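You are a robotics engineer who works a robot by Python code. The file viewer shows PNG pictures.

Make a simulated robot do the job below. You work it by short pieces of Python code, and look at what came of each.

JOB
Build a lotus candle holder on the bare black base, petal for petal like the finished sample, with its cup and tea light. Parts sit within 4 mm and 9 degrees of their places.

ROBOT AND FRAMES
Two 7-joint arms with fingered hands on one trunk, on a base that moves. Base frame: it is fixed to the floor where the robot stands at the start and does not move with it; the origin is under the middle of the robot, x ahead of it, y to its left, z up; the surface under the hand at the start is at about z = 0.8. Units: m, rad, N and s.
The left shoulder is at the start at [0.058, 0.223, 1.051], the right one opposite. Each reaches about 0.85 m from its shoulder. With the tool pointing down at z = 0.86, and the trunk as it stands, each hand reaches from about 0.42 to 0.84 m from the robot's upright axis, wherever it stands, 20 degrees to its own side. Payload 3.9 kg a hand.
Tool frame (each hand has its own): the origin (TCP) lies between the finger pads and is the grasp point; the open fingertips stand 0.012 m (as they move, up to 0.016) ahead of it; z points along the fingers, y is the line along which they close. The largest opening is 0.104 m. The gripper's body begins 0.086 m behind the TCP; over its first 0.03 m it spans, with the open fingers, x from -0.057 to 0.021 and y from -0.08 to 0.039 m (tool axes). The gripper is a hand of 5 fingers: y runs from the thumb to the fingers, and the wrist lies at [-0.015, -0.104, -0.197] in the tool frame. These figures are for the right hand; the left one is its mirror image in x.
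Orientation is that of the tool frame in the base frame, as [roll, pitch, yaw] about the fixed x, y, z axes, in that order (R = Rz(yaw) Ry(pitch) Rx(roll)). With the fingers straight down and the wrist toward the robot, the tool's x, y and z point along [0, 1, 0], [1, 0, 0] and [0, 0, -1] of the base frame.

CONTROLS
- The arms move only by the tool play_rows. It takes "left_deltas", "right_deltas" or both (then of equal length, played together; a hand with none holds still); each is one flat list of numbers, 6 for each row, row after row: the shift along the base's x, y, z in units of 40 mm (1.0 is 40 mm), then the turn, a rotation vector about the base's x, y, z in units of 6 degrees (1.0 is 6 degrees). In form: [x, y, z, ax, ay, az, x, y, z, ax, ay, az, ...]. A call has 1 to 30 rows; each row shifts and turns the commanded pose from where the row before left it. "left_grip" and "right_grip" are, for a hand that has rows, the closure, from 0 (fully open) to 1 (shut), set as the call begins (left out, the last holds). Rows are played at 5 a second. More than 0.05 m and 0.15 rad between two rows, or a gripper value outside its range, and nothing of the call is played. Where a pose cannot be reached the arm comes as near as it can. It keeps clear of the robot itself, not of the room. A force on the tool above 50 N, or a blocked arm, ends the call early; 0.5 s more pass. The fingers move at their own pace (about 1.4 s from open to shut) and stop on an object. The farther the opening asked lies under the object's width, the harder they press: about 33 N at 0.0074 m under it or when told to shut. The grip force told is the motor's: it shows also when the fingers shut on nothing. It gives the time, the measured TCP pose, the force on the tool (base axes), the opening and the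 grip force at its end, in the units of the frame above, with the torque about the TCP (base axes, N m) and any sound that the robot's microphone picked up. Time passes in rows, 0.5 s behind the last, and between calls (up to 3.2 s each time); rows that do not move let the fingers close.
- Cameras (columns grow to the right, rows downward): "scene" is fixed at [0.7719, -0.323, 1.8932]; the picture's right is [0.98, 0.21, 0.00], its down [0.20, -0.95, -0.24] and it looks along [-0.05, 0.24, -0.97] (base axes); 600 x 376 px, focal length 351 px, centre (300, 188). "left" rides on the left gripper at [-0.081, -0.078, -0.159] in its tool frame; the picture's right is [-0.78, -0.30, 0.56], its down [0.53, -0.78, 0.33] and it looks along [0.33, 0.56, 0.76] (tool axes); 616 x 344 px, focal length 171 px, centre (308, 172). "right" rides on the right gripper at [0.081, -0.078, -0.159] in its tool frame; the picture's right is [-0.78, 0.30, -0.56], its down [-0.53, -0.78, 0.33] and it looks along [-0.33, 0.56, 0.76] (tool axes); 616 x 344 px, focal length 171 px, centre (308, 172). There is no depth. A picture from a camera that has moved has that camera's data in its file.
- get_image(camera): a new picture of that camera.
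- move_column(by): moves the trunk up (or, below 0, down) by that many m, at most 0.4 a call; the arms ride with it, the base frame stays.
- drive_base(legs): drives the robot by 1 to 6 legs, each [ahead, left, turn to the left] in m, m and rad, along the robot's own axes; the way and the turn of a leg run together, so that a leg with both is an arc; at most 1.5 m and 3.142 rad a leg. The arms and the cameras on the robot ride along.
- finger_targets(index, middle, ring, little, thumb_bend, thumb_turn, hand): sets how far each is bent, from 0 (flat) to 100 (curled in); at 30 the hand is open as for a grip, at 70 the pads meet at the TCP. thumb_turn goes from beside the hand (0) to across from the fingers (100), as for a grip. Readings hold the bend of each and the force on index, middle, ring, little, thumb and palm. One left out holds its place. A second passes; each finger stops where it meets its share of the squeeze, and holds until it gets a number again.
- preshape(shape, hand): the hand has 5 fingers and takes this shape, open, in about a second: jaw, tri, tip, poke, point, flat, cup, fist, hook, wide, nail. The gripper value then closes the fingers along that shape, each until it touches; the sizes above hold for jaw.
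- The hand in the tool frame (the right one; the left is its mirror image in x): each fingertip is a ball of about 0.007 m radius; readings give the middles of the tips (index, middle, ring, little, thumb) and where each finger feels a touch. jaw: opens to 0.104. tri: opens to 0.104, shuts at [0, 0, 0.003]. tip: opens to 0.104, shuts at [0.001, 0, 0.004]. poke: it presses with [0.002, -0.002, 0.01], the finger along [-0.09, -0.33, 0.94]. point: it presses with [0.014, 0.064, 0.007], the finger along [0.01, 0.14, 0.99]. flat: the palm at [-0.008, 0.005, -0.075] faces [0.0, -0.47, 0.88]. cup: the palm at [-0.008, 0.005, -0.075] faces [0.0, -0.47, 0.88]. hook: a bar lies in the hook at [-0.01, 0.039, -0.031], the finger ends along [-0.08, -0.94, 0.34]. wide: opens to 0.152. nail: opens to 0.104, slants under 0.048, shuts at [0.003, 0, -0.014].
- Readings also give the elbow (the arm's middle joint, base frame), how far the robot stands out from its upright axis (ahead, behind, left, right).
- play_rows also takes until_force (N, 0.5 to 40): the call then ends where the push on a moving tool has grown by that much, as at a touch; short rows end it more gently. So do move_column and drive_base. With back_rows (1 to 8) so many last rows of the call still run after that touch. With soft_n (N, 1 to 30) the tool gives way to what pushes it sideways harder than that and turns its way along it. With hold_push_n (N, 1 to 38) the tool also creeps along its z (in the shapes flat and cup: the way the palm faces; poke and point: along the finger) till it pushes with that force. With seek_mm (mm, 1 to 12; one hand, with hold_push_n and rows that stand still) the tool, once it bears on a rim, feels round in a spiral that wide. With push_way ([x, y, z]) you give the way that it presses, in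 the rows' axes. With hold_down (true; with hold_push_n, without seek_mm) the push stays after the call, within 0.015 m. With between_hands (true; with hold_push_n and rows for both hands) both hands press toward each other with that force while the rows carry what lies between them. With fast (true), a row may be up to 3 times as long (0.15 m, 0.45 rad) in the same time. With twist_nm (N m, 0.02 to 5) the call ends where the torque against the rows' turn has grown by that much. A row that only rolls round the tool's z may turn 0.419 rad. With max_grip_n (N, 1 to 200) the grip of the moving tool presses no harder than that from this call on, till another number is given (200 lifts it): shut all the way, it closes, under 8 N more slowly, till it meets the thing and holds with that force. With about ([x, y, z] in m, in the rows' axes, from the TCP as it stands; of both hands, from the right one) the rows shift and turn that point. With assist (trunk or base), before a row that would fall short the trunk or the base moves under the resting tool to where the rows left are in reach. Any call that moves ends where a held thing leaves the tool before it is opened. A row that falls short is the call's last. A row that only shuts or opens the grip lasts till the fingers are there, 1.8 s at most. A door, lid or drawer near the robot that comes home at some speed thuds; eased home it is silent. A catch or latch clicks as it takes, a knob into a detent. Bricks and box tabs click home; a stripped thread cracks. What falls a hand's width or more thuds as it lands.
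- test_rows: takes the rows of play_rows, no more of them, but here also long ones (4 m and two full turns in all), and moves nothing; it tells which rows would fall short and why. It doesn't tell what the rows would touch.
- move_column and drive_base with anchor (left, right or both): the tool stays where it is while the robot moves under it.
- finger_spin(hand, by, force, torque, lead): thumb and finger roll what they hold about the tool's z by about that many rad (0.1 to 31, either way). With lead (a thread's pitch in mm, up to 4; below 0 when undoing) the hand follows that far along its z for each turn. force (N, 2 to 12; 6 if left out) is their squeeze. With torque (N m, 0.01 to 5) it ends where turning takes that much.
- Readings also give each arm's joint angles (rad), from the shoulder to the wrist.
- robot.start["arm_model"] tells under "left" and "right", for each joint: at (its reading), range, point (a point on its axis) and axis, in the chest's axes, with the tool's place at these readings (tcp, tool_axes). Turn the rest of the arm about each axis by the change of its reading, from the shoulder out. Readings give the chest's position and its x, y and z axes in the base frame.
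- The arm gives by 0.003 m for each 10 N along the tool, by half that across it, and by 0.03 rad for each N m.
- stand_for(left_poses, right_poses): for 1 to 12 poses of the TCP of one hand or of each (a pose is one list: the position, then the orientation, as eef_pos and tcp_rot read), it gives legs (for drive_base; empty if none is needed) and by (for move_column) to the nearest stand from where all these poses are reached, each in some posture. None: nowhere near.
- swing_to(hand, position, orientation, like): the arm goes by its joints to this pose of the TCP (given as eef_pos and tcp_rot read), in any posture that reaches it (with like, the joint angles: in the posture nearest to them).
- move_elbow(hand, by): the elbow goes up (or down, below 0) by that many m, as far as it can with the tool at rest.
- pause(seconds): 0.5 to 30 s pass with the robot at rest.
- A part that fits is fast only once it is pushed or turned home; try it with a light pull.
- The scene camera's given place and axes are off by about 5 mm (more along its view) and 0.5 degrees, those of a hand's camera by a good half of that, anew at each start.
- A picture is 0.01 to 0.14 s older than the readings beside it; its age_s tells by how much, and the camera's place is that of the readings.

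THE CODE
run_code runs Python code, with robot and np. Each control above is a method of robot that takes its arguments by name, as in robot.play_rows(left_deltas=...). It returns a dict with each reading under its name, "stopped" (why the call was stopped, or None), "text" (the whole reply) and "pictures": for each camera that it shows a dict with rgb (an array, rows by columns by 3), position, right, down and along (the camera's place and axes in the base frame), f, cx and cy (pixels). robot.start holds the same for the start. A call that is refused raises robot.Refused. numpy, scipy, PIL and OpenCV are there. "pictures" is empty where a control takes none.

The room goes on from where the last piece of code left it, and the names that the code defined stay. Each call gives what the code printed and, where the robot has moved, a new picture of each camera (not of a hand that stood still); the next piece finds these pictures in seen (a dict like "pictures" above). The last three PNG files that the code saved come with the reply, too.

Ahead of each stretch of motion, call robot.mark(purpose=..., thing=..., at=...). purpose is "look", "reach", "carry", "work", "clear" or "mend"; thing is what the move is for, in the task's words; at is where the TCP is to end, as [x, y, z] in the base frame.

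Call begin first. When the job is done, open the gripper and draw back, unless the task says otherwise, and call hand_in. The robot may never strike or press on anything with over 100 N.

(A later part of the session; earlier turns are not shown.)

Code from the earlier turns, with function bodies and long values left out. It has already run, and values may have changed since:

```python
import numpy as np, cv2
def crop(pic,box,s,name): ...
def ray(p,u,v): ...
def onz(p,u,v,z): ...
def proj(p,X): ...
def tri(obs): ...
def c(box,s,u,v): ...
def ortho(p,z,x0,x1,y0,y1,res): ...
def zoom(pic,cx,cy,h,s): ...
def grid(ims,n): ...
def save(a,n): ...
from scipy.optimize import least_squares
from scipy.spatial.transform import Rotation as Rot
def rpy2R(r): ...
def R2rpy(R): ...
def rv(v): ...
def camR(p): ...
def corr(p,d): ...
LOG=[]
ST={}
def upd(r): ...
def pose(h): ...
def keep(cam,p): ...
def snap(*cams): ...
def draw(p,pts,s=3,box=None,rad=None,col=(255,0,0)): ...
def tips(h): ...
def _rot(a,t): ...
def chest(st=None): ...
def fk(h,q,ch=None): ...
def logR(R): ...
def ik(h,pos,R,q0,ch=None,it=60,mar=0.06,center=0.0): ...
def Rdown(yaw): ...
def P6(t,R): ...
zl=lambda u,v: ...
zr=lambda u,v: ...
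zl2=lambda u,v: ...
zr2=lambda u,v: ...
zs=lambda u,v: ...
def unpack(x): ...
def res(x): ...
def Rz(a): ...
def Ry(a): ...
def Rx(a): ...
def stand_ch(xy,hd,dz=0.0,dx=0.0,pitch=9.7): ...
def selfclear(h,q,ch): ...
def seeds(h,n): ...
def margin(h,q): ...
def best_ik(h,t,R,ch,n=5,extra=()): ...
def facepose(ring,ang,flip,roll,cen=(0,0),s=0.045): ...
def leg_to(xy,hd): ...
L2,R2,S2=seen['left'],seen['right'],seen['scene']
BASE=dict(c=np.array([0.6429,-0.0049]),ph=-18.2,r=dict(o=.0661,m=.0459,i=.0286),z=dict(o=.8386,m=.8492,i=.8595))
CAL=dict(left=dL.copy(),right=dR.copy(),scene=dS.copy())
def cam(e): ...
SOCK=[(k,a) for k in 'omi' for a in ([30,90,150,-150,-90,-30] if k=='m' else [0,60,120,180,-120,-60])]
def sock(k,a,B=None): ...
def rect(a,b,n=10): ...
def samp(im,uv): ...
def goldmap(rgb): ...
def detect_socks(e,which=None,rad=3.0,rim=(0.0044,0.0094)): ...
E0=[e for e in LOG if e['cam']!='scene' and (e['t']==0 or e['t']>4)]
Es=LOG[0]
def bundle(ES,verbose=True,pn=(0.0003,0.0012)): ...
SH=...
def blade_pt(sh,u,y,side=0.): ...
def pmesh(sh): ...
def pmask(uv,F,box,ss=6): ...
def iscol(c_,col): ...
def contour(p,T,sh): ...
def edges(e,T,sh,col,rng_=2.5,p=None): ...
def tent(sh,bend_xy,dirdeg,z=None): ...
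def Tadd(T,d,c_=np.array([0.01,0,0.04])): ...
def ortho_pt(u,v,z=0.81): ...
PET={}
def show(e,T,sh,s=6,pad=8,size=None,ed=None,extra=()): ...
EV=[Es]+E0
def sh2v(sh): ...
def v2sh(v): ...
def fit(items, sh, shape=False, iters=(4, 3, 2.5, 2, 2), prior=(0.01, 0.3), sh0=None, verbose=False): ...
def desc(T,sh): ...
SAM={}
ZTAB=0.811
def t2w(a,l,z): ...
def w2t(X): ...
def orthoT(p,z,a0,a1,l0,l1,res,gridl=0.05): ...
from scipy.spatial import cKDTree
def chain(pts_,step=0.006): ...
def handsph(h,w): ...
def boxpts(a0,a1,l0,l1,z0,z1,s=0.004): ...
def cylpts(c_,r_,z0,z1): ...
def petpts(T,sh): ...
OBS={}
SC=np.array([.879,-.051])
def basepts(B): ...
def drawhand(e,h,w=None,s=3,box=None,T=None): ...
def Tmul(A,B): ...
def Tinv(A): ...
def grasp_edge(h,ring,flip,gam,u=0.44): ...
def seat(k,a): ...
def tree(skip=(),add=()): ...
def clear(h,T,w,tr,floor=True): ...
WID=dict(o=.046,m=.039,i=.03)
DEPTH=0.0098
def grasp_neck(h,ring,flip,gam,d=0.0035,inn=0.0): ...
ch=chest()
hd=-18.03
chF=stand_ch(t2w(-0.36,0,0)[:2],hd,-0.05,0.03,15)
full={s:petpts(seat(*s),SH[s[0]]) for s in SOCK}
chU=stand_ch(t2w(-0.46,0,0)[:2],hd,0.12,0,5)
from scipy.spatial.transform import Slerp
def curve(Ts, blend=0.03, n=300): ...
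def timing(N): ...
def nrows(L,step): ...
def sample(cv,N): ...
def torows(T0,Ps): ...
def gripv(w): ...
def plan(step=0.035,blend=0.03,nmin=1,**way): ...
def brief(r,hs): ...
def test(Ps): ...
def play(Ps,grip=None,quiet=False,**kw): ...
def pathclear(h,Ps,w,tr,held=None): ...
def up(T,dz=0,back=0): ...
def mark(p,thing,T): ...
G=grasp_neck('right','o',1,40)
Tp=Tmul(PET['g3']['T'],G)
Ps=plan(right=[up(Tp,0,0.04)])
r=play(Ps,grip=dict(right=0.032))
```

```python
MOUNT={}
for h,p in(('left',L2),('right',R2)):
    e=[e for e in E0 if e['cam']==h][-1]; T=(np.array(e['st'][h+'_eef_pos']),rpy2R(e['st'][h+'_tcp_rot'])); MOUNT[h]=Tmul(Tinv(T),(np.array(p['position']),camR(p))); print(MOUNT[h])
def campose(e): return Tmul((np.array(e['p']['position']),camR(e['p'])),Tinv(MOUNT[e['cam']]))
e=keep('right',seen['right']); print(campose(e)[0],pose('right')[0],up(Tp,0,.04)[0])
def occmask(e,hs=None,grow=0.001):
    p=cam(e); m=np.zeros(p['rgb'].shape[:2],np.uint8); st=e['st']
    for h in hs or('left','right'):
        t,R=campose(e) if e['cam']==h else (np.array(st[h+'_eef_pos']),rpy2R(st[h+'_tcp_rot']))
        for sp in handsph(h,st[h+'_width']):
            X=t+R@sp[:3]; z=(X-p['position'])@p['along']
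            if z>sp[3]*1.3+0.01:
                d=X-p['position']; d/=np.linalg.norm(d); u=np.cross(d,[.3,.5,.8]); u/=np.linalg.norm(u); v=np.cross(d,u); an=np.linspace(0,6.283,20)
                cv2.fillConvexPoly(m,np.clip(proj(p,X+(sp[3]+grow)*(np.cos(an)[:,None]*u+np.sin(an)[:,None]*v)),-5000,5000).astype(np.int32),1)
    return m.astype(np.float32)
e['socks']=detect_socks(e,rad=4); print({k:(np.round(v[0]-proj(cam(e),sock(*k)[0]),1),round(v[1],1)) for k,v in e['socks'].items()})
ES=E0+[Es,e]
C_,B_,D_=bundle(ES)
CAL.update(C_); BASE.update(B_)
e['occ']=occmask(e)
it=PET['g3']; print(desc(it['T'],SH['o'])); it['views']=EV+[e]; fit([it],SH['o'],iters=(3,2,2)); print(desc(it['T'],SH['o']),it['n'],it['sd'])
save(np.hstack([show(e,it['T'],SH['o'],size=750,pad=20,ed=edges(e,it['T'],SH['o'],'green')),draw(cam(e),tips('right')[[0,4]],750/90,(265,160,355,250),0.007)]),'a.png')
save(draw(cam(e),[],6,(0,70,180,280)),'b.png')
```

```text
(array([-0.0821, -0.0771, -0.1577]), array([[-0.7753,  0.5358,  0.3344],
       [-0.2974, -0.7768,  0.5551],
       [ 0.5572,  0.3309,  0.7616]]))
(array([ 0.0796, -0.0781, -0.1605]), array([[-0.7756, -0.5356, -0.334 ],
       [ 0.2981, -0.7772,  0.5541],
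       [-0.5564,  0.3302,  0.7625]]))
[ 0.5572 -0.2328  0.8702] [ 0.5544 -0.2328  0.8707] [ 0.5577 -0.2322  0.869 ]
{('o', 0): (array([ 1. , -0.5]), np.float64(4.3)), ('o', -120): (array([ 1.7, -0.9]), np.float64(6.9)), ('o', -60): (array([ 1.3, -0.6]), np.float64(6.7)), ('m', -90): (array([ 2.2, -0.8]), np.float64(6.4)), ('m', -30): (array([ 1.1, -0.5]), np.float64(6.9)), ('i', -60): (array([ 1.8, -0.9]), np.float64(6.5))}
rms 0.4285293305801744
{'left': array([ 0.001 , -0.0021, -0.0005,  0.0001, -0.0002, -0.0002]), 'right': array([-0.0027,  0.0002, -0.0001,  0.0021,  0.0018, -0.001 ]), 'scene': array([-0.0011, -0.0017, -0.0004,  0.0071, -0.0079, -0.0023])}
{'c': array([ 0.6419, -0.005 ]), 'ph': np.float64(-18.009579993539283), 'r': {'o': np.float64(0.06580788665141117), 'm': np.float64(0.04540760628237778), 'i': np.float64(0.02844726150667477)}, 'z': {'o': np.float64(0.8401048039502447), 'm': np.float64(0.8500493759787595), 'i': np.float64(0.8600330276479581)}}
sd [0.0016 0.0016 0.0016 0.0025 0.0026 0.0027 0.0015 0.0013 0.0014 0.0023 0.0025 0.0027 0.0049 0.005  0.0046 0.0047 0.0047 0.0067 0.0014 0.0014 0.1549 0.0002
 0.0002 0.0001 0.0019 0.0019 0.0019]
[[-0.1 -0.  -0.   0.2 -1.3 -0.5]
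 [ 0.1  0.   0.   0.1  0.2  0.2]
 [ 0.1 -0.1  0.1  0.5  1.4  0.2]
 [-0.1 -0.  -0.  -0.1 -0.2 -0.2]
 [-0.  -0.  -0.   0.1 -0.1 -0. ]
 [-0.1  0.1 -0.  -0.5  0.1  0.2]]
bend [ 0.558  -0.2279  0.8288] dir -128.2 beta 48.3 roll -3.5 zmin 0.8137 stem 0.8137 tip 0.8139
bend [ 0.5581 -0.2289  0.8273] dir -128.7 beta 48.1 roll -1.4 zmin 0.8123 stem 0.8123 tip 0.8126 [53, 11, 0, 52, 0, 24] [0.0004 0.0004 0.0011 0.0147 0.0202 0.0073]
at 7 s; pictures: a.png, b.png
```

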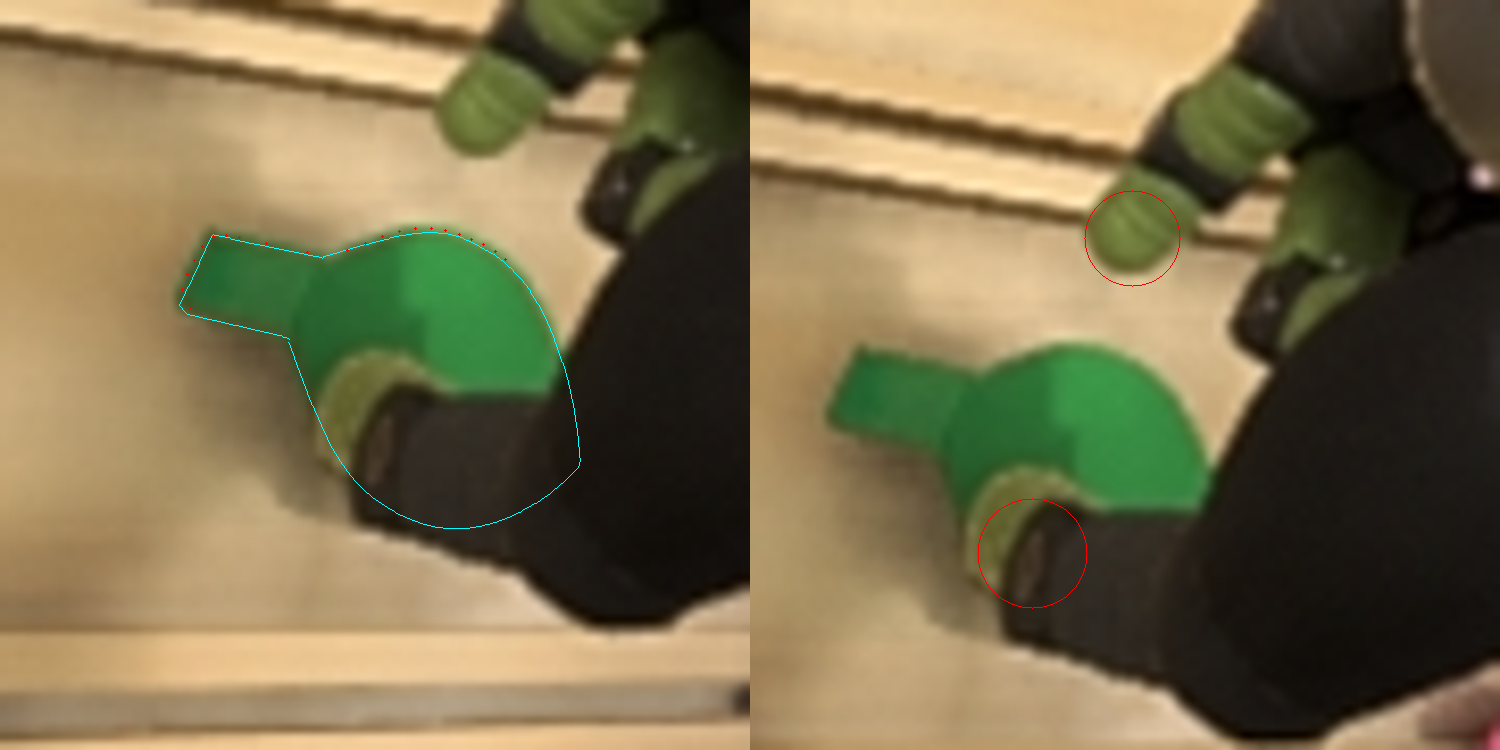

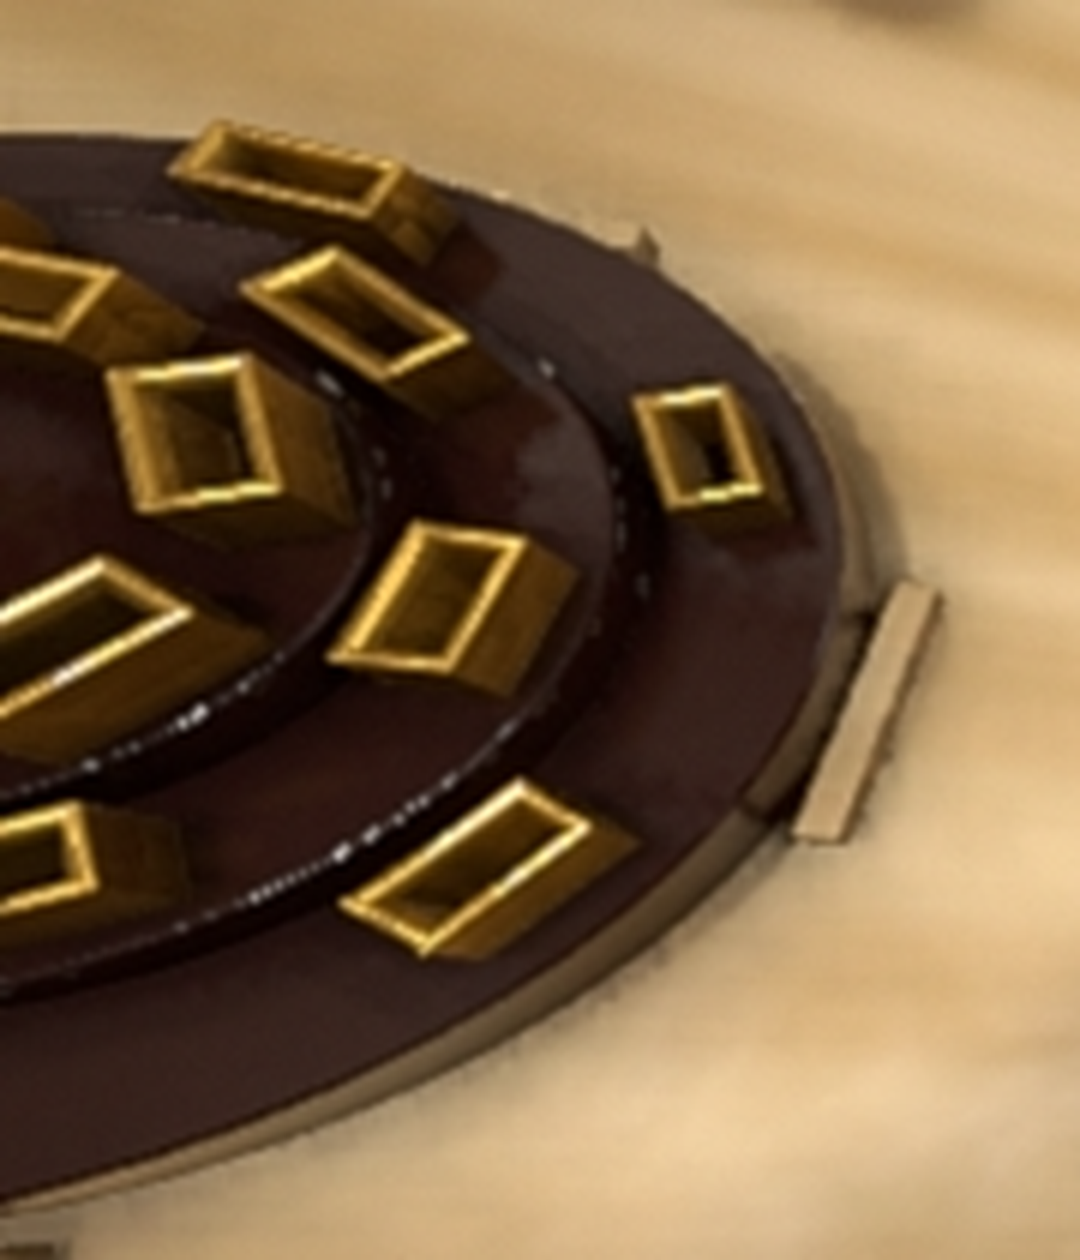

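```python
CMD={}
def settle(t=0.5): return upd(robot.pause(seconds=t))
def sync(h):
    e=keep(h,robot.get_image(camera=h)['pictures'][h]); T=campose(e)
    ST[h+'_eef_pos']=list(T[0]); ST[h+'_tcp_rot']=list(R2rpy(T[1])); e['st']=dict(ST); e['occ']=occmask(e); return e
r=settle(); print(pose('right')[0], campose(e)[0])
G=grasp_neck('right','o',1,40,d=0.0045); Tp=Tmul(PET['g3']['T'],G)
Ps=plan(step=0.015,right=[Tp]); Ps['right'].append(Tp); print(len(Ps['right']))
r=play(Ps,grip=dict(right=0.028))
e=sync('right'); print((pose('right')[0]-Tp[0])*1000)
it=PET['g3']
save(np.hstack([show(e,it['T'],SH['o'],size=750,pad=12,ed=edges(e,it['T'],SH['o'],'green')),draw(cam(e),tips('right')[[0,4]],750/70,(275,170,345,240),0.007)]),'a.png')
```

```text
[ 0.5544 -0.2329  0.8707] [ 0.5572 -0.2328  0.8702]
7
right t 8.9 stop: None pos [0.5618, -0.2245, 0.8248] F [0.7, -0.2, -0.3] w 0.0277 gf 0.1 ff [0.1, 0.0, 0.0, 0.0, 0.0, 0.1] q [1.25, 1.091, -1.121, 2.335, -2.339, 1.562, -1.604]
    right joints allow a turn about the tool's z of: [5.061, -1.047]
   err mm [ 1.9  2.1 -2.4] deg [ 0.23 -0.09 -0.32]
[ 2.872   1.3406 -1.7331]
at 9 s; pictures: scene, right, a.png
```

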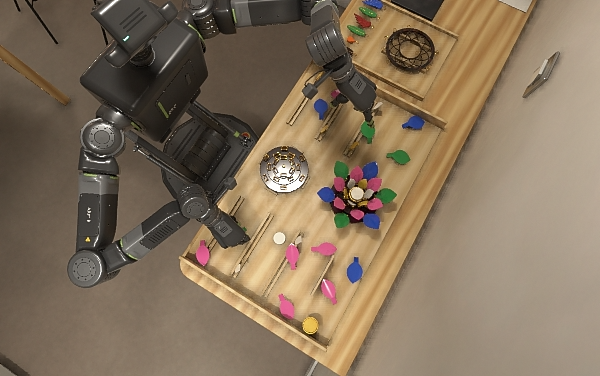

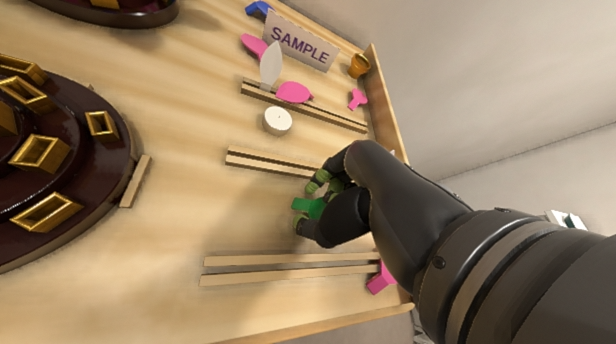

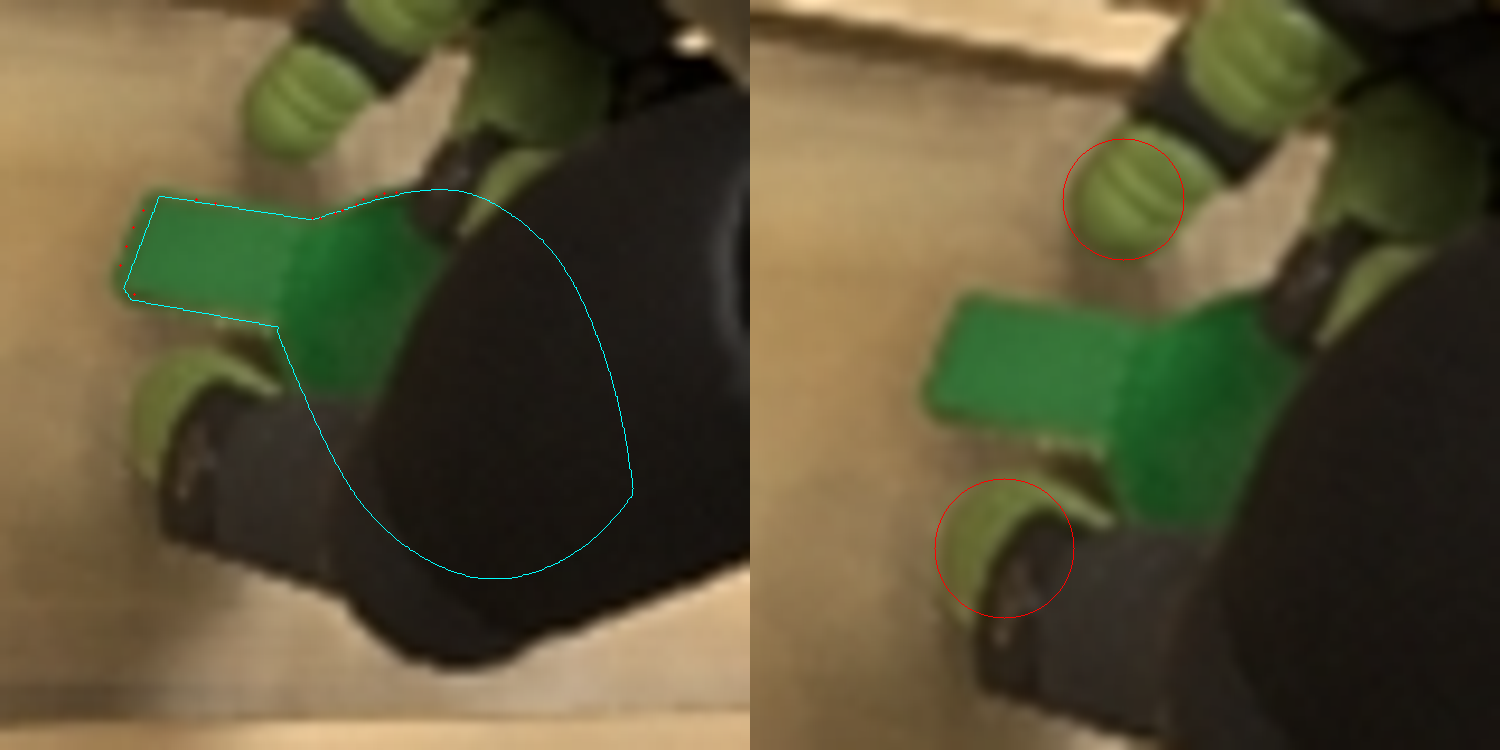

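```python
RD=[]
print(r['right_eef_pos'],r['right_tcp_rot'])
for e_ in LOG:
    if e_['cam']=='scene': continue
    h=e_['cam']; st=e_['st']; T=(np.array(st[h+'_eef_pos']),rpy2R(st[h+'_tcp_rot'])); M=Tmul(Tinv(T),(np.array(e_['p']['position']),camR(e_['p'])))
    F_=fk(h,st[h+'_joint angles'],chest(st))[:2]; M2=Tmul(Tinv(F_),(np.array(e_['p']['position']),camR(e_['p'])))
    print(h,e_['t'],e_['p']['position'],M[0],np.round(logR(M[1]@MOUNT[h][1].T)*1000,1),'fk',M2[0],np.round(logR(M2[1]@MOUNT[h][1].T)*1000,1))
print(seen['right']['position'], LOG[-1]['p']['position'], repr(seen['right']['position'][0]))
T=(np.array(r['right_eef_pos']),rpy2R(r['right_tcp_rot'])); print(Tmul(Tinv(T),(np.array(seen['right']['position']),camR(seen['right'])))[0])
```

```text
[0.5618, -0.2245, 0.8248] [-3.116, -0.145, 0.887]
right 0.0 [ 0.3592 -0.1554  1.1999] [ 0.0793 -0.0779 -0.1606] [-5.2 -0.2  1.9] fk [ 0.0791 -0.0757 -0.1587] [-2.3 -0.5  3.1]
left 0.0 [0.5028 0.0909 1.2097] [-0.0816 -0.0777 -0.16  ] [-1.5  0.8  0.7] fk [-0.0811 -0.0745 -0.1588] [ 1.5 -0.5 -1.1]
left 1.8 [0.5028 0.0913 1.2096] [-0.0816 -0.0776 -0.16  ] [-0.5  1.2  0.7] fk [-0.0811 -0.075  -0.1587] [-1.2  0.2  0.4]
right 1.8 [ 0.3592 -0.1551  1.1999] [ 0.0792 -0.0777 -0.1607] [-4.3  0.1  2.2] fk [ 0.0793 -0.076  -0.1589] [-2.2 -0.8  2. ]
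right 4.1 [ 0.4995 -0.1234  1.2   ] [ 0.0796 -0.0781 -0.1605] [0. 0. 0.] fk [ 0.0799 -0.076  -0.1586] [ 1.4 -0.7  1.8]
left 4.1 [0.714  0.063  1.2078] [-0.0821 -0.0771 -0.1577] [0. 0. 0.] fk [-0.0811 -0.0748 -0.1567] [ 1.   0.5 -1.7]
right 6.8 [ 0.5386 -0.1468  1.0447] [ 0.0814 -0.0763 -0.1596] [-3.6 -0.1  2.1] fk [ 0.0812 -0.0742 -0.1587] [ 0.1 -1.8  2.5]
right 8.9 [ 0.5405 -0.1356  0.9977] [ 0.0796 -0.0781 -0.1605] [ 0. -0. -0.] fk [ 0.0798 -0.0737 -0.1578] [-0.5 -0.5  2.7]
[ 0.5405 -0.1356  0.9977] [ 0.5405 -0.1356  0.9977] np.float64(0.5405)
[ 0.0799 -0.0768 -0.1612]
at 9 s; pictures: none, as the robot has not moved
```

```python
def Tmean(Ts,w=None):
    w=np.ones(len(Ts)) if w is None else np.array(w,float); w=w/w.sum()
    return sum(a*T[0] for a,T in zip(w,Ts)), Rot.from_matrix([T[1] for T in Ts]).mean(w).as_matrix()
def Tread(st,h): return np.array(st[h+'_eef_pos'],float),rpy2R(st[h+'_tcp_rot'])
def Tcam(p): return np.array(p['position'],float),camR(p)
def setcam(p,T):
    q=dict(p); q['position']=T[0]; q['right'],q['down'],q['along']=T[1].T; return q
e['st']=dict(e['st']); e['st']['right_eef_pos']=[0.5618,-0.2245,0.8248]; e['st']['right_tcp_rot']=[-3.116,-0.145,0.887]
e9=e; e7=ES[-1]; ES=ES+[e9]
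MG={h:Tmean([Tmul(Tinv(Tread(x_['st'],h)),Tcam(x_['p'])) for x_ in ES if x_['cam']==h]) for h in('left','right')}; print(MG)
MOUNT.update(MG)
def fuse(e,cmd=None):
    h=e['cam']; e.setdefault('raw',e['p']); Ts=[Tread(e['st'],h),Tmul(Tcam(e['raw']),Tinv(MG[h]))]+([cmd] if cmd is not None else [])
    e['T']=Tmean(Ts); e['p']=setcam(e['raw'],Tmul(e['T'],MG[h])); e['d']=np.zeros(6)
def cam(e): return corr(e['p'],CAL[e['cam']]+e.get('d',0))
def MT(h): return Tcam(corr(setcam({},MG[h]),CAL[h]))
def toolT(e): return Tmul(Tcam(cam(e)),Tinv(MT(e['cam'])))
campose=toolT
CMD['right']=(Tp[0]+[0.0033,0.0007,-0.0017],Tp[1]); CMD['left']=pose('left')
for x_ in ES:
    if x_['cam']!='scene': fuse(x_)
fuse(e9,CMD['right'])
e9['socks']=detect_socks(e9,rad=4); print({k:(np.round(v[0]-proj(cam(e9),sock(*k)[0]),1),round(v[1],1)) for k,v in e9['socks'].items()})
def tipfix(e,uv):
    T=e['T']; e['tip']=(np.array(e['st'][e['cam']+'_fingertips'][0]),np.array(uv))
tipfix(e7,(265+385/(750/90),160+228/(750/90))); tipfix(e9,(275+375/(750/70),170+197/(750/70)))
def bundle(ES,verbose=True,pn=(0.0007,0.0018),apply=True):
    n=len(ES)
    def un(x):
        B=dict(c=x[18:20],ph=x[20],r=dict(zip('omi',x[21:24])),z=dict(zip('omi',x[24:27])))
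        return dict(left=x[0:6],right=x[6:12],scene=x[12:18]),B,x[27:].reshape(n,6)
    KS=[list(e['socks']) for e in ES]; UV=[np.array([e['socks'][k][0] for k in ks]) for e,ks in zip(ES,KS)]
    kk=[np.array(['omi'.index(k[0]) for k in ks],int) for ks in KS]; aa=[np.radians([k[1] for k in ks]) for ks in KS]
    def one(x,i):
        e=ES[i]; j=dict(left=0,right=6,scene=12)[e['cam']]; d=x[27+6*i:33+6*i]; c_=x[j:j+6]; out=[]
        if len(KS[i]):
            a=aa[i]+np.radians(x[20]); r_=x[21:24][kk[i]]; X=np.c_[x[18]+r_*np.cos(a),x[19]+r_*np.sin(a),x[24:27][kk[i]]]
            out.append(((proj(corr(e['p'],c_+d),X)-UV[i])/0.3).ravel())
        if 'tip' in e: out.append((proj(corr(setcam(e['p'],MG[e['cam']]),c_),e['tip'][0])-e['tip'][1])/0.6)
        if e['cam']=='scene': out.append(d/1e-4)
        else:
            L=MG[e['cam']][1].T@(-MG[e['cam']][0]); out+=[(d[:3]+np.cross(d[3:],L))/pn[0],d[3:]/pn[1]]
        return np.concatenate(out)
    def res(x): return np.concatenate([one(x,i) for i in range(n)]+[x[0:3]/.002,x[3:6]/.004,x[6:9]/.002,x[9:12]/.004,x[12:15]/.005,x[15:18]/.009])
    x0=np.r_[CAL['left'],CAL['right'],CAL['scene'],BASE['c'],BASE['ph'],[BASE['r'][k] for k in'omi'],[BASE['z'][k] for k in'omi'],np.concatenate([e.get('d',np.zeros(6)) for e in ES])]
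    ln=np.cumsum([0]+[len(one(x0,i)) for i in range(n)])
    def jac(x):
        r0=res(x); J=np.zeros((len(r0),len(x)))
        for j in range(27): y=x.copy(); y[j]+=1e-6; J[:,j]=(res(y)-r0)/1e-6
        for m in range(6):
            y=x.copy(); y[27+m::6]+=1e-6; dr=(res(y)-r0)/1e-6
            for i in range(n): J[ln[i]:ln[i+1],27+6*i+m]=dr[ln[i]:ln[i+1]]
        return J
    s=least_squares(res,x0,jac,loss='soft_l1',x_scale='jac',max_nfev=25); C,B,D=un(s.x)
    sd=np.sqrt(np.diag(np.linalg.inv(s.jac.T@s.jac)))
    if apply:
        CAL.update(C); BASE.update(B)
        for e,d in zip(ES,D): e['d']=d.copy()
    if verbose:
        print('rms %.2f'%np.sqrt(np.mean(s.fun**2)),'base',B['c'],'%.2f'%B['ph'],np.array(list(B['r'].values())),np.array(list(B['z'].values())),'sd',sd[[18,19,24]]); print(' mounts',MT('left')[0],MT('right')[0])
        print(' tool corr mm',[tuple(np.round((toolT(e)[0]-e['T'][0])*1000,1).tolist()) for e in ES[-6:] if e['cam']!='scene'])
bundle(ES)
for x_ in(e7,e9): x_['occ']=occmask(x_)
def ontable(T,V): Z=(T[0]+V@T[1].T)[:,2]; return np.array([(Z[150]+Z[152]-Z[153]-Z[151])*0,(Z[152]-Z[153])/0.0002,(Z[152]-Z[124])/0.0006])
it=PET['g3']; it['views']=EV+[e7,e9]; it['con']=ontable
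its=[PET[k] for k in('g3','b1','b3','g2')]
for i_ in its: i_['con']=ontable
SH['o']=fit(its,SH['o'],shape=True,iters=(2.5,2,2),verbose=True)
for i_ in its: print(desc(i_['T'],SH['o']),i_['n'])
T=toolT(e9); print('ball centre in petal frame',Tmul(Tinv(it['T']),T)[0]+0.003*Tmul(Tinv(it['T']),T)[1][:,2])
save(np.hstack([show(x_,it['T'],SH['o'],size=750,pad=12,ed=edges(x_,it['T'],SH['o'],'green')) for x_ in(e7,e9)]),'a.png')
```

```text
{'left': (array([-0.0818, -0.0774, -0.1588]), array([[-0.775 ,  0.5362,  0.3345],
       [-0.2973, -0.7763,  0.5558],
       [ 0.5577,  0.3313,  0.761 ]])), 'right': (array([ 0.08  , -0.0773, -0.1605]), array([[-0.7758, -0.5348, -0.3348],
       [ 0.296 , -0.7771,  0.5554],
       [-0.5572,  0.3318,  0.7612]]))}
{('o', -120): (array([ 3.7, -0.7]), np.float64(6.6)), ('o', -60): (array([1.8, 0.5]), np.float64(6.6))}
rms 0.38 base [ 0.6421 -0.004 ] -18.03 [0.066  0.0456 0.0285] [0.8382 0.8482 0.8583] sd [0.0011 0.0011 0.0018]
 mounts [-0.0826 -0.0768 -0.1588] [ 0.0825 -0.0789 -0.1586]
 tool corr mm [(-0.1, -0.1, -0.0), (-0.1, -0.3, -0.0), (0.1, -0.1, 0.0), (0.5, -0.2, -0.5), (-0.5, 0.3, 0.3)]
rms 0.9365894132575562 {'ws': np.float64(0.0129), 'ts': np.float64(0.003), 'Ls': np.float64(0.0206), 'th': np.float64(56.7342), 'Lb': np.float64(0.0619), 'tb': np.float64(0.001), 'kv': np.float64(-0.0074), 'kl': np.float64(-0.0034), 'w': array([0.0074, 0.0143, 0.0211, 0.023 , 0.0213, 0.0146, 0.0075, 0.0007])}
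bend [ 0.5583 -0.2287  0.8245] dir -128.8 beta 46.8 roll -0.2 zmin 0.8093 stem 0.8093 tip 0.8095 [51, 16, 0, 49, 0, 29, 15]
bend [0.7189 0.2135 0.8253] dir 106.1 beta 45.8 roll 0.4 zmin 0.8098 stem 0.8098 tip 0.8113 [48, 18, 62, 0, 67]
bend [ 0.9206 -0.2429  0.8251] dir -88.2 beta 46.2 roll -0.9 zmin 0.8097 stem 0.8097 tip 0.8108 [61, 34, 41, 53, 63]
bend [0.9751 0.1181 0.8251] dir 2.5 beta 47.7 roll -0.1 zmin 0.8092 stem 0.8102 tip 0.8092 [41, 9, 11, 7, 40]
ball centre in petal frame [-0.0024  0.0002  0.0151]
at 9 s; pictures: a.png
```

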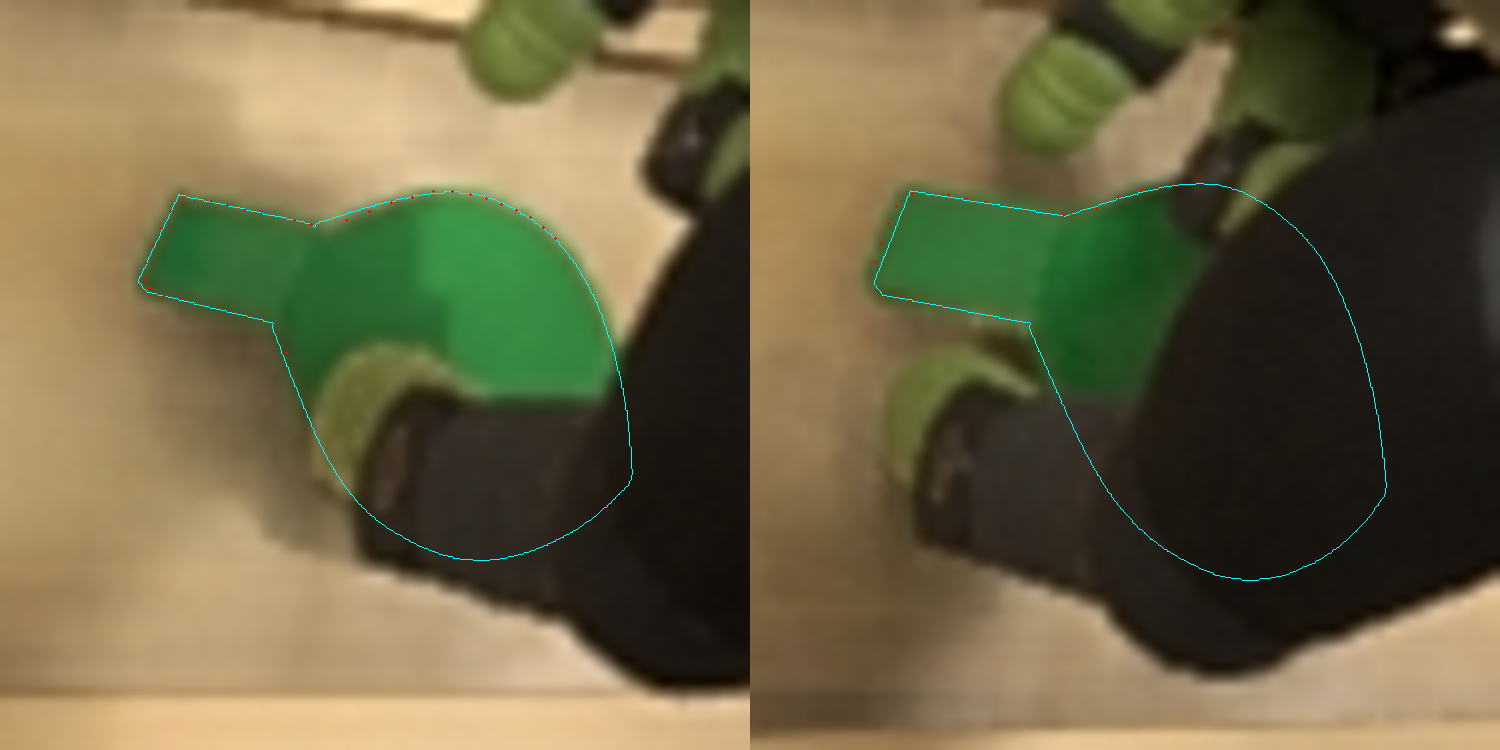

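```python
ZTAB=0.809
def cmd(h): return CMD[h]
def plan(step=0.035,blend=0.03,nmin=1,**way):
    cvs={h:curve([CMD[h]]+list(w),blend) for h,w in way.items()}; N=max([nrows(L,step) for _,L in cvs.values()]+[nmin])
    return {h:sample(cv,N) for h,(cv,L) in cvs.items()}
def test(Ps):
    N=len(next(iter(Ps.values())))
    r=robot.test_rows(**{h+'_deltas':torows(CMD[h],p if N<=30 else [p[int(i)] for i in np.linspace(0,N-1,30)]) for h,p in Ps.items()})
    return ' | '.join(l for l in r['text'].split('\n') if 'fingertips' not in l)
def play(Ps,grip=None,quiet=False,**kw):
    N=len(next(iter(Ps.values()))); nch=(N+29)//30; cuts=np.linspace(0,N,nch+1).astype(int)
    for a,b in zip(cuts[:-1],cuts[1:]):
        args={h+'_deltas':torows(CMD[h],p[a:b]) for h,p in Ps.items()}
        for h,w in (grip or {}).items(): args[h+'_grip']=gripv(w)
        r=upd(robot.play_rows(**args,**kw))
        for h,p in Ps.items():
            CMD[h]=p[b-1]
            if r['stopped'] or any(k in kw for k in('hold_push_n','soft_n')) or np.linalg.norm(pose(h)[0]-CMD[h][0])>0.006: CMD[h]=pose(h)
        if r['stopped']: break
    if not quiet:
        brief(r,Ps)
        for h,p in Ps.items(): t,R=pose(h); print('   err mm',np.round((t-p[-1][0])*1000,1),'deg',np.round(np.degrees(logR(R@p[-1][1].T)),2))
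    return r
def look(h,usecmd=True):
    e=keep(h,robot.get_image(camera=h)['pictures'][h])
    if h!='scene': fuse(e,CMD[h] if usecmd else None)
    e['occ']=occmask(e); return e
def rel(h,e,Tgoal):
    # command that takes the tool, as seen in picture e, to Tgoal
    T=toolT(e); return CMD[h][0]+Tgoal[0]-T[0],Tgoal[1]@T[1].T@CMD[h][1]
G=grasp_neck('right','o',1,40,d=0.0045,inn=0.0007); Tg=Tmul(it['T'],G); Tg=(Tg[0],toolT(e9)[1]); Tc=rel('right',e9,Tg); print((Tc[0]-CMD['right'][0])*1000)
r=play(dict(right=[Tc,Tc]),grip=dict(right=0.02),quiet=True)
r=play(dict(right=[Tc]),grip=dict(right=0.0),max_grip_n=10); print(r['right_fingertips'])
ea=look('right')
mark('carry','green petal',up(Tc,0.03))
r=play(plan(step=0.012,right=[up(Tc,0.03)]))
eb=look('right')
Gi=Tinv(G)
save(np.hstack([show(ea,it['T'],SH['o'],size=750,pad=12),show(eb,Tmul(toolT(eb),Tmul(Tinv(toolT(ea)),it['T'])),SH['o'],size=750,pad=12)]),'a.png')
```

```text
[-1.3372 -1.2675 -0.6013]
right t 10.6 stop: None pos [0.5589, -0.2262, 0.8252] F [0.4, 0.2, 0.7] w 0.0155 gf 10.1 ff [7.5, 0.0, 0.1, 0.0, 7.5, 0.0] q [1.248, 1.1, -1.119, 2.339, -2.339, 1.557, -1.606]
    right joints allow a turn about the tool's z of: [5.061, -1.047]
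   err mm [-3.   1.   0.3] deg [ 0.23 -0.09 -0.32]
[[0.0009, 0.0113, 0.0034], [-0.0077, -0.003, -0.0554], [-0.0251, -0.0071, -0.0626], [-0.0365, -0.0067, -0.0678], [-0.0006, -0.0127, 0.0016]]
right t 11.9 stop: None pos [0.5597, -0.2256, 0.8559] F [0.5, -0.6, 0.7] w 0.0155 gf 9.9 ff [7.7, 0.0, 0.0, 0.0, 7.7, 0.1] q [1.312, 1.093, -1.073, 2.346, -2.25, 1.62, -1.623]
    right joints allow a turn about the tool's z of: [5.061, -1.047]
   err mm [-2.2  1.6  1. ] deg [ 0.26  0.04 -0.19]
at 12 s; pictures: scene, right, a.png
```

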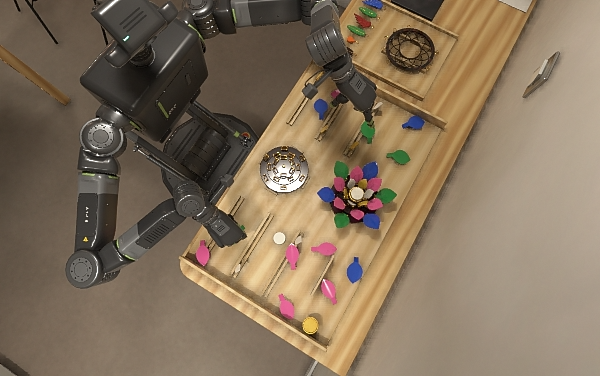

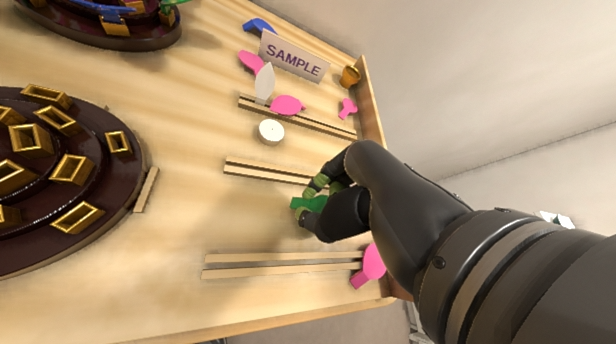

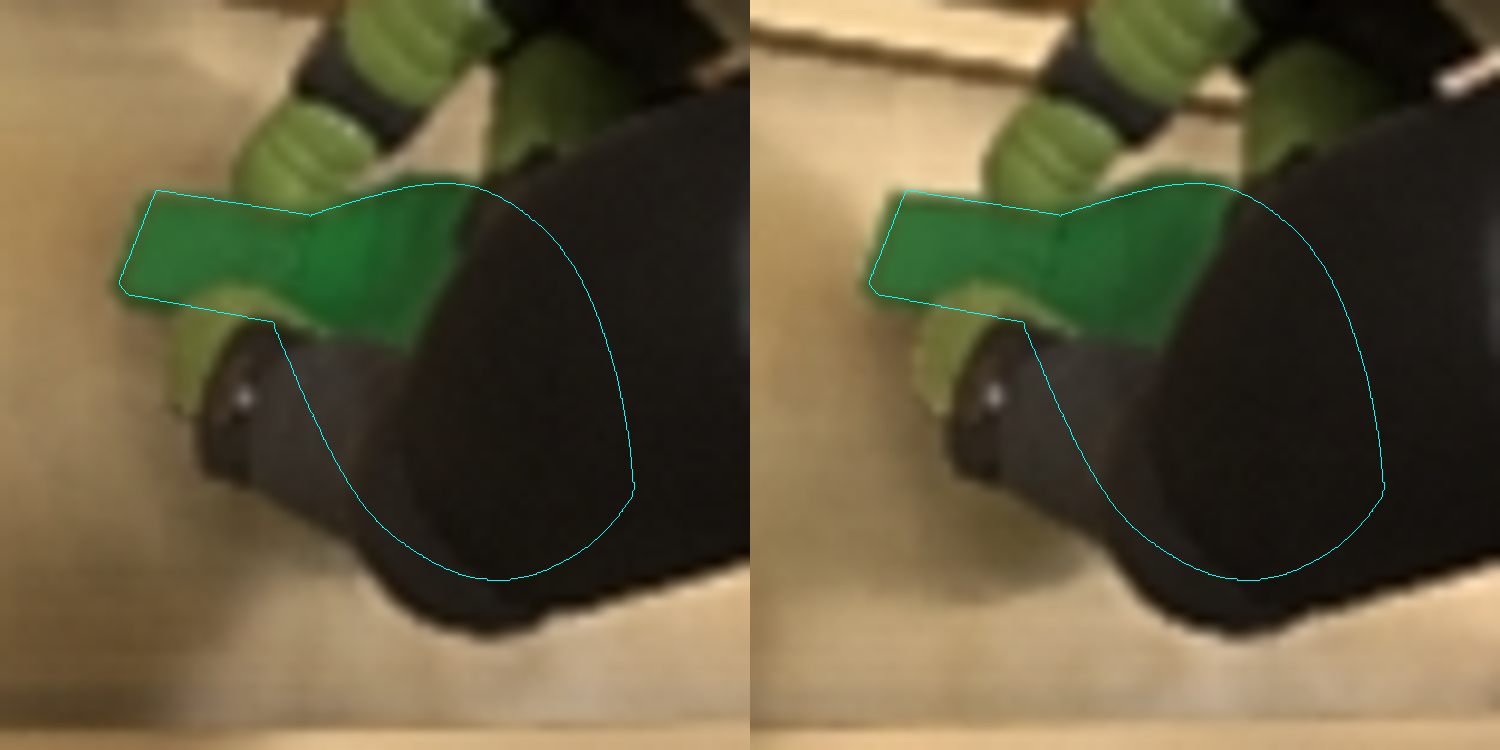

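```python
def inhand(h,H0,views,col,ring,prior=(0.0012,0.07),iters=(3,2,2),Tt=None):
    # H: petal in the tool frame; the prior acts at the neck
    vs=[(e,toolT(e) if e['cam']==h else Tt) for e in views]; nk=np.array([0,0,0.016]); n0=H0[0]+H0[1]@nk
    it=dict(T=H0,col=col,views=vs,con=lambda T,V:np.r_[(T[0]+T[1]@nk-n0)/prior[0],logR(T[1]@H0[1].T)/prior[1]]*1.5)
    fit([it],SH[ring],iters=iters,prior=(0.05,1.)); H=it['T']
    print(' in hand: neck',np.round((H[0]+H[1]@nk)*1000,1),'rot change (petal axes)',np.round(np.degrees(logR(H0[1].T@H[1])),1),it['n'],'rms %.2f'%it['rms'],'sd deg',np.round(np.degrees(it['sd'][3:]),1)); return H
H0=Tmul(Tinv(toolT(ea)),it['T']); print(H0[0]+H0[1]@[0,0,.016])
for x_ in(ea,eb): x_['occ']=occmask(x_,grow=-0.001)
H=inhand('right',H0,[eb],'green','o')
save(np.hstack([show(x_,Tmul(toolT(x_),H),SH['o'],size=750,pad=8,ed=edges(x_,Tmul(toolT(x_),H),SH['o'],'green')) for x_ in(eb,)]),'a.png')
s_=('o',-120); Tpl=Tmul(seat(*s_),Tinv(H)); Th=up(Tpl,DEPTH+0.008)
mid=(CMD['right'][0]*0.4+Th[0]*0.6+[0,0,0.03],rv(logR(Th[1]@CMD['right'][1].T)*0.7)@CMD['right'][1])
Ps=plan(right=[mid,up(Th,0.02),Th],blend=0.04); held=petpts(H,SH['o']); print(len(Ps['right']),test(Ps)); print(pathclear('right',Ps['right'],0.015,tree(['g3']),held))
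```

```text
[-0.0002  0.0001  0.0039]
 in hand: neck [0.5 0.1 4.3] rot change (petal axes) [-2.4  0.2  0.5] [14] rms 0.47 sd deg [2.4 2.4 1.2]
10 every row is in reach
hand 34 40 47 53 58 62 45 32 18 13 min:base
  petal 34 40 46 53 55 59 37 26 13 7
at 12 s; pictures: scene, a.png
```

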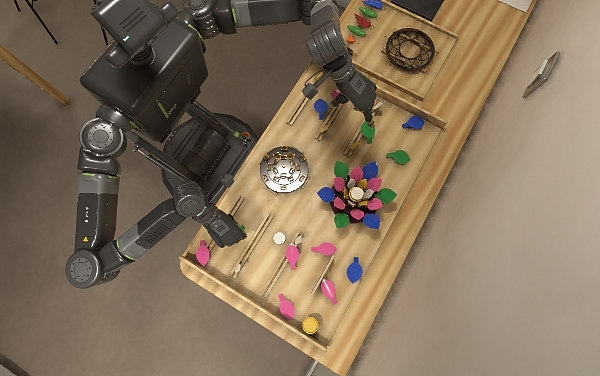

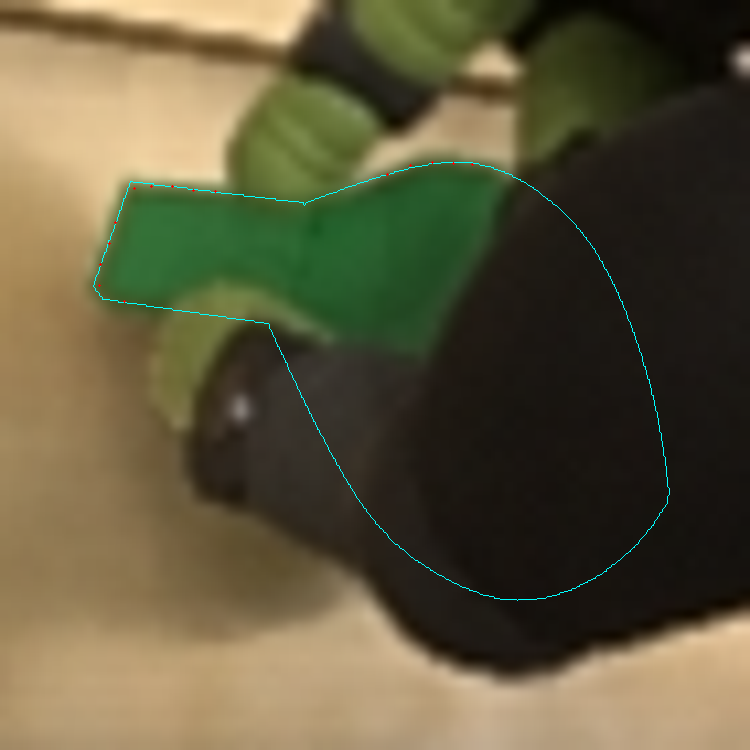

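```python
CMD['right']=Tmean([toolT(eb),pose('right')])
Ps=plan(right=[mid,up(Th,0.02),Th],blend=0.04); mark('carry','green petal',Tpl)
r=play(Ps)
ec=look('right'); es=look('scene'); el=look('left')
def visible_socks(e,held=None):
    p=cam(e); out=[]; occ=e['occ'].copy(); H_,W_=occ.shape
    for k,it_ in list(PET.items())+([('h',held)] if held else []):
        if k=='h' or it_.get('placed'):
            V,F=pmesh(SH[it_['ring']]); X=it_['T'][0]+V@it_['T'][1].T
            if ((X-p['position'])@p['along']).min()>0.01: occ+=pmask(proj(p,X),F,np.array([0,0,W_,H_]),1)/255.
    if 'cup' in DONE:
        X=cylpts(BASE['c'],.024,.845,.89)
        if ((X-p['position'])@p['along']).min()>0.01: cv2.fillConvexPoly(occ,cv2.convexHull(proj(p,X).astype(np.int32)),1.)
    for s in SOCK:
        t,R=sock(*s)
        if (t-p['position'])@p['along']>0.03 and (samp(occ,proj(p,t+rect(.005,.0105)@R.T))>0.01).mean()<0.1: out.append(s)
    return out
DONE=set()
def register(e,held=None,rad=4,verbose=True):
    vs=visible_socks(e,held); e['socks']=detect_socks(e,vs,rad=rad) if vs else {}
    if len(e['socks'])>=2:
        if not any(x_ is e for x_ in ES): ES.append(e)
        bundle(ES,verbose=False); e['socks']=detect_socks(e,vs,rad=1); bundle(ES,verbose=verbose)
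    if verbose: print(' socks',len(e['socks']),np.round([np.linalg.norm(v[0]-proj(cam(e),sock(*k)[0])) for k,v in e['socks'].items()],1))
register(ec,dict(T=Tmul(toolT(ec),H),ring='o'))
def rimline(s,a=.0044,b=.0094):
    t,R=sock(*s); return t+np.array([[a,b,0],[a,-b,0],[-a,-b,0],[-a,b,0],[a,b,0]])@R.T
Tt=toolT(ec)
save(np.hstack([show(x_,Tmul(Tt,H),SH['o'],size=520,pad=22,extra=[rimline(s) for s in SOCK]) for x_ in(ec,es,el)]),'a.png')
save(draw(cam(ec),[],10,(230,150,350,260)),'b.png')
print('stem end in socket frame',Tmul(Tinv(sock(*s_)),Tmul(Tt,H))[0]*1000)
```

```text
right t 15.1 stop: None pos [0.594, -0.0485, 0.8657] F [-0.2, -0.1, 0.4] w 0.0155 gf 10.1 ff [7.8, 0.1, 0.0, 0.1, 7.7, 0.0] q [2.075, -0.079, -1.972, 1.635, -1.548, 2.016, -1.262]
    right joints allow a turn about the tool's z of: [0.524, -1.745]
   err mm [-0.6 -2.  -0.2] deg [0.01 0.17 0.21]
rms 0.47 base [ 0.6418 -0.0038] -18.04 [0.066  0.0456 0.0285] [0.8393 0.8492 0.8593] sd [0.0008 0.001  0.0009]
 mounts [-0.0826 -0.077  -0.1592] [ 0.0825 -0.0792 -0.1589]
 tool corr mm [(-0.2, -0.4, -0.0), (0.0, -0.1, 0.0), (0.4, -0.0, -0.4), (-0.6, 0.5, 0.6), (0.1, -0.0, -0.2)]
 socks 13 [0.4 0.2 0.5 0.4 0.2 0.1 0.3 0.7 0.2 0.2 0.2 0.8 0.1]
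stem end in socket frame [1.0722 1.4672 6.8589]
at 15 s; pictures: scene, right, a.png, b.png
```

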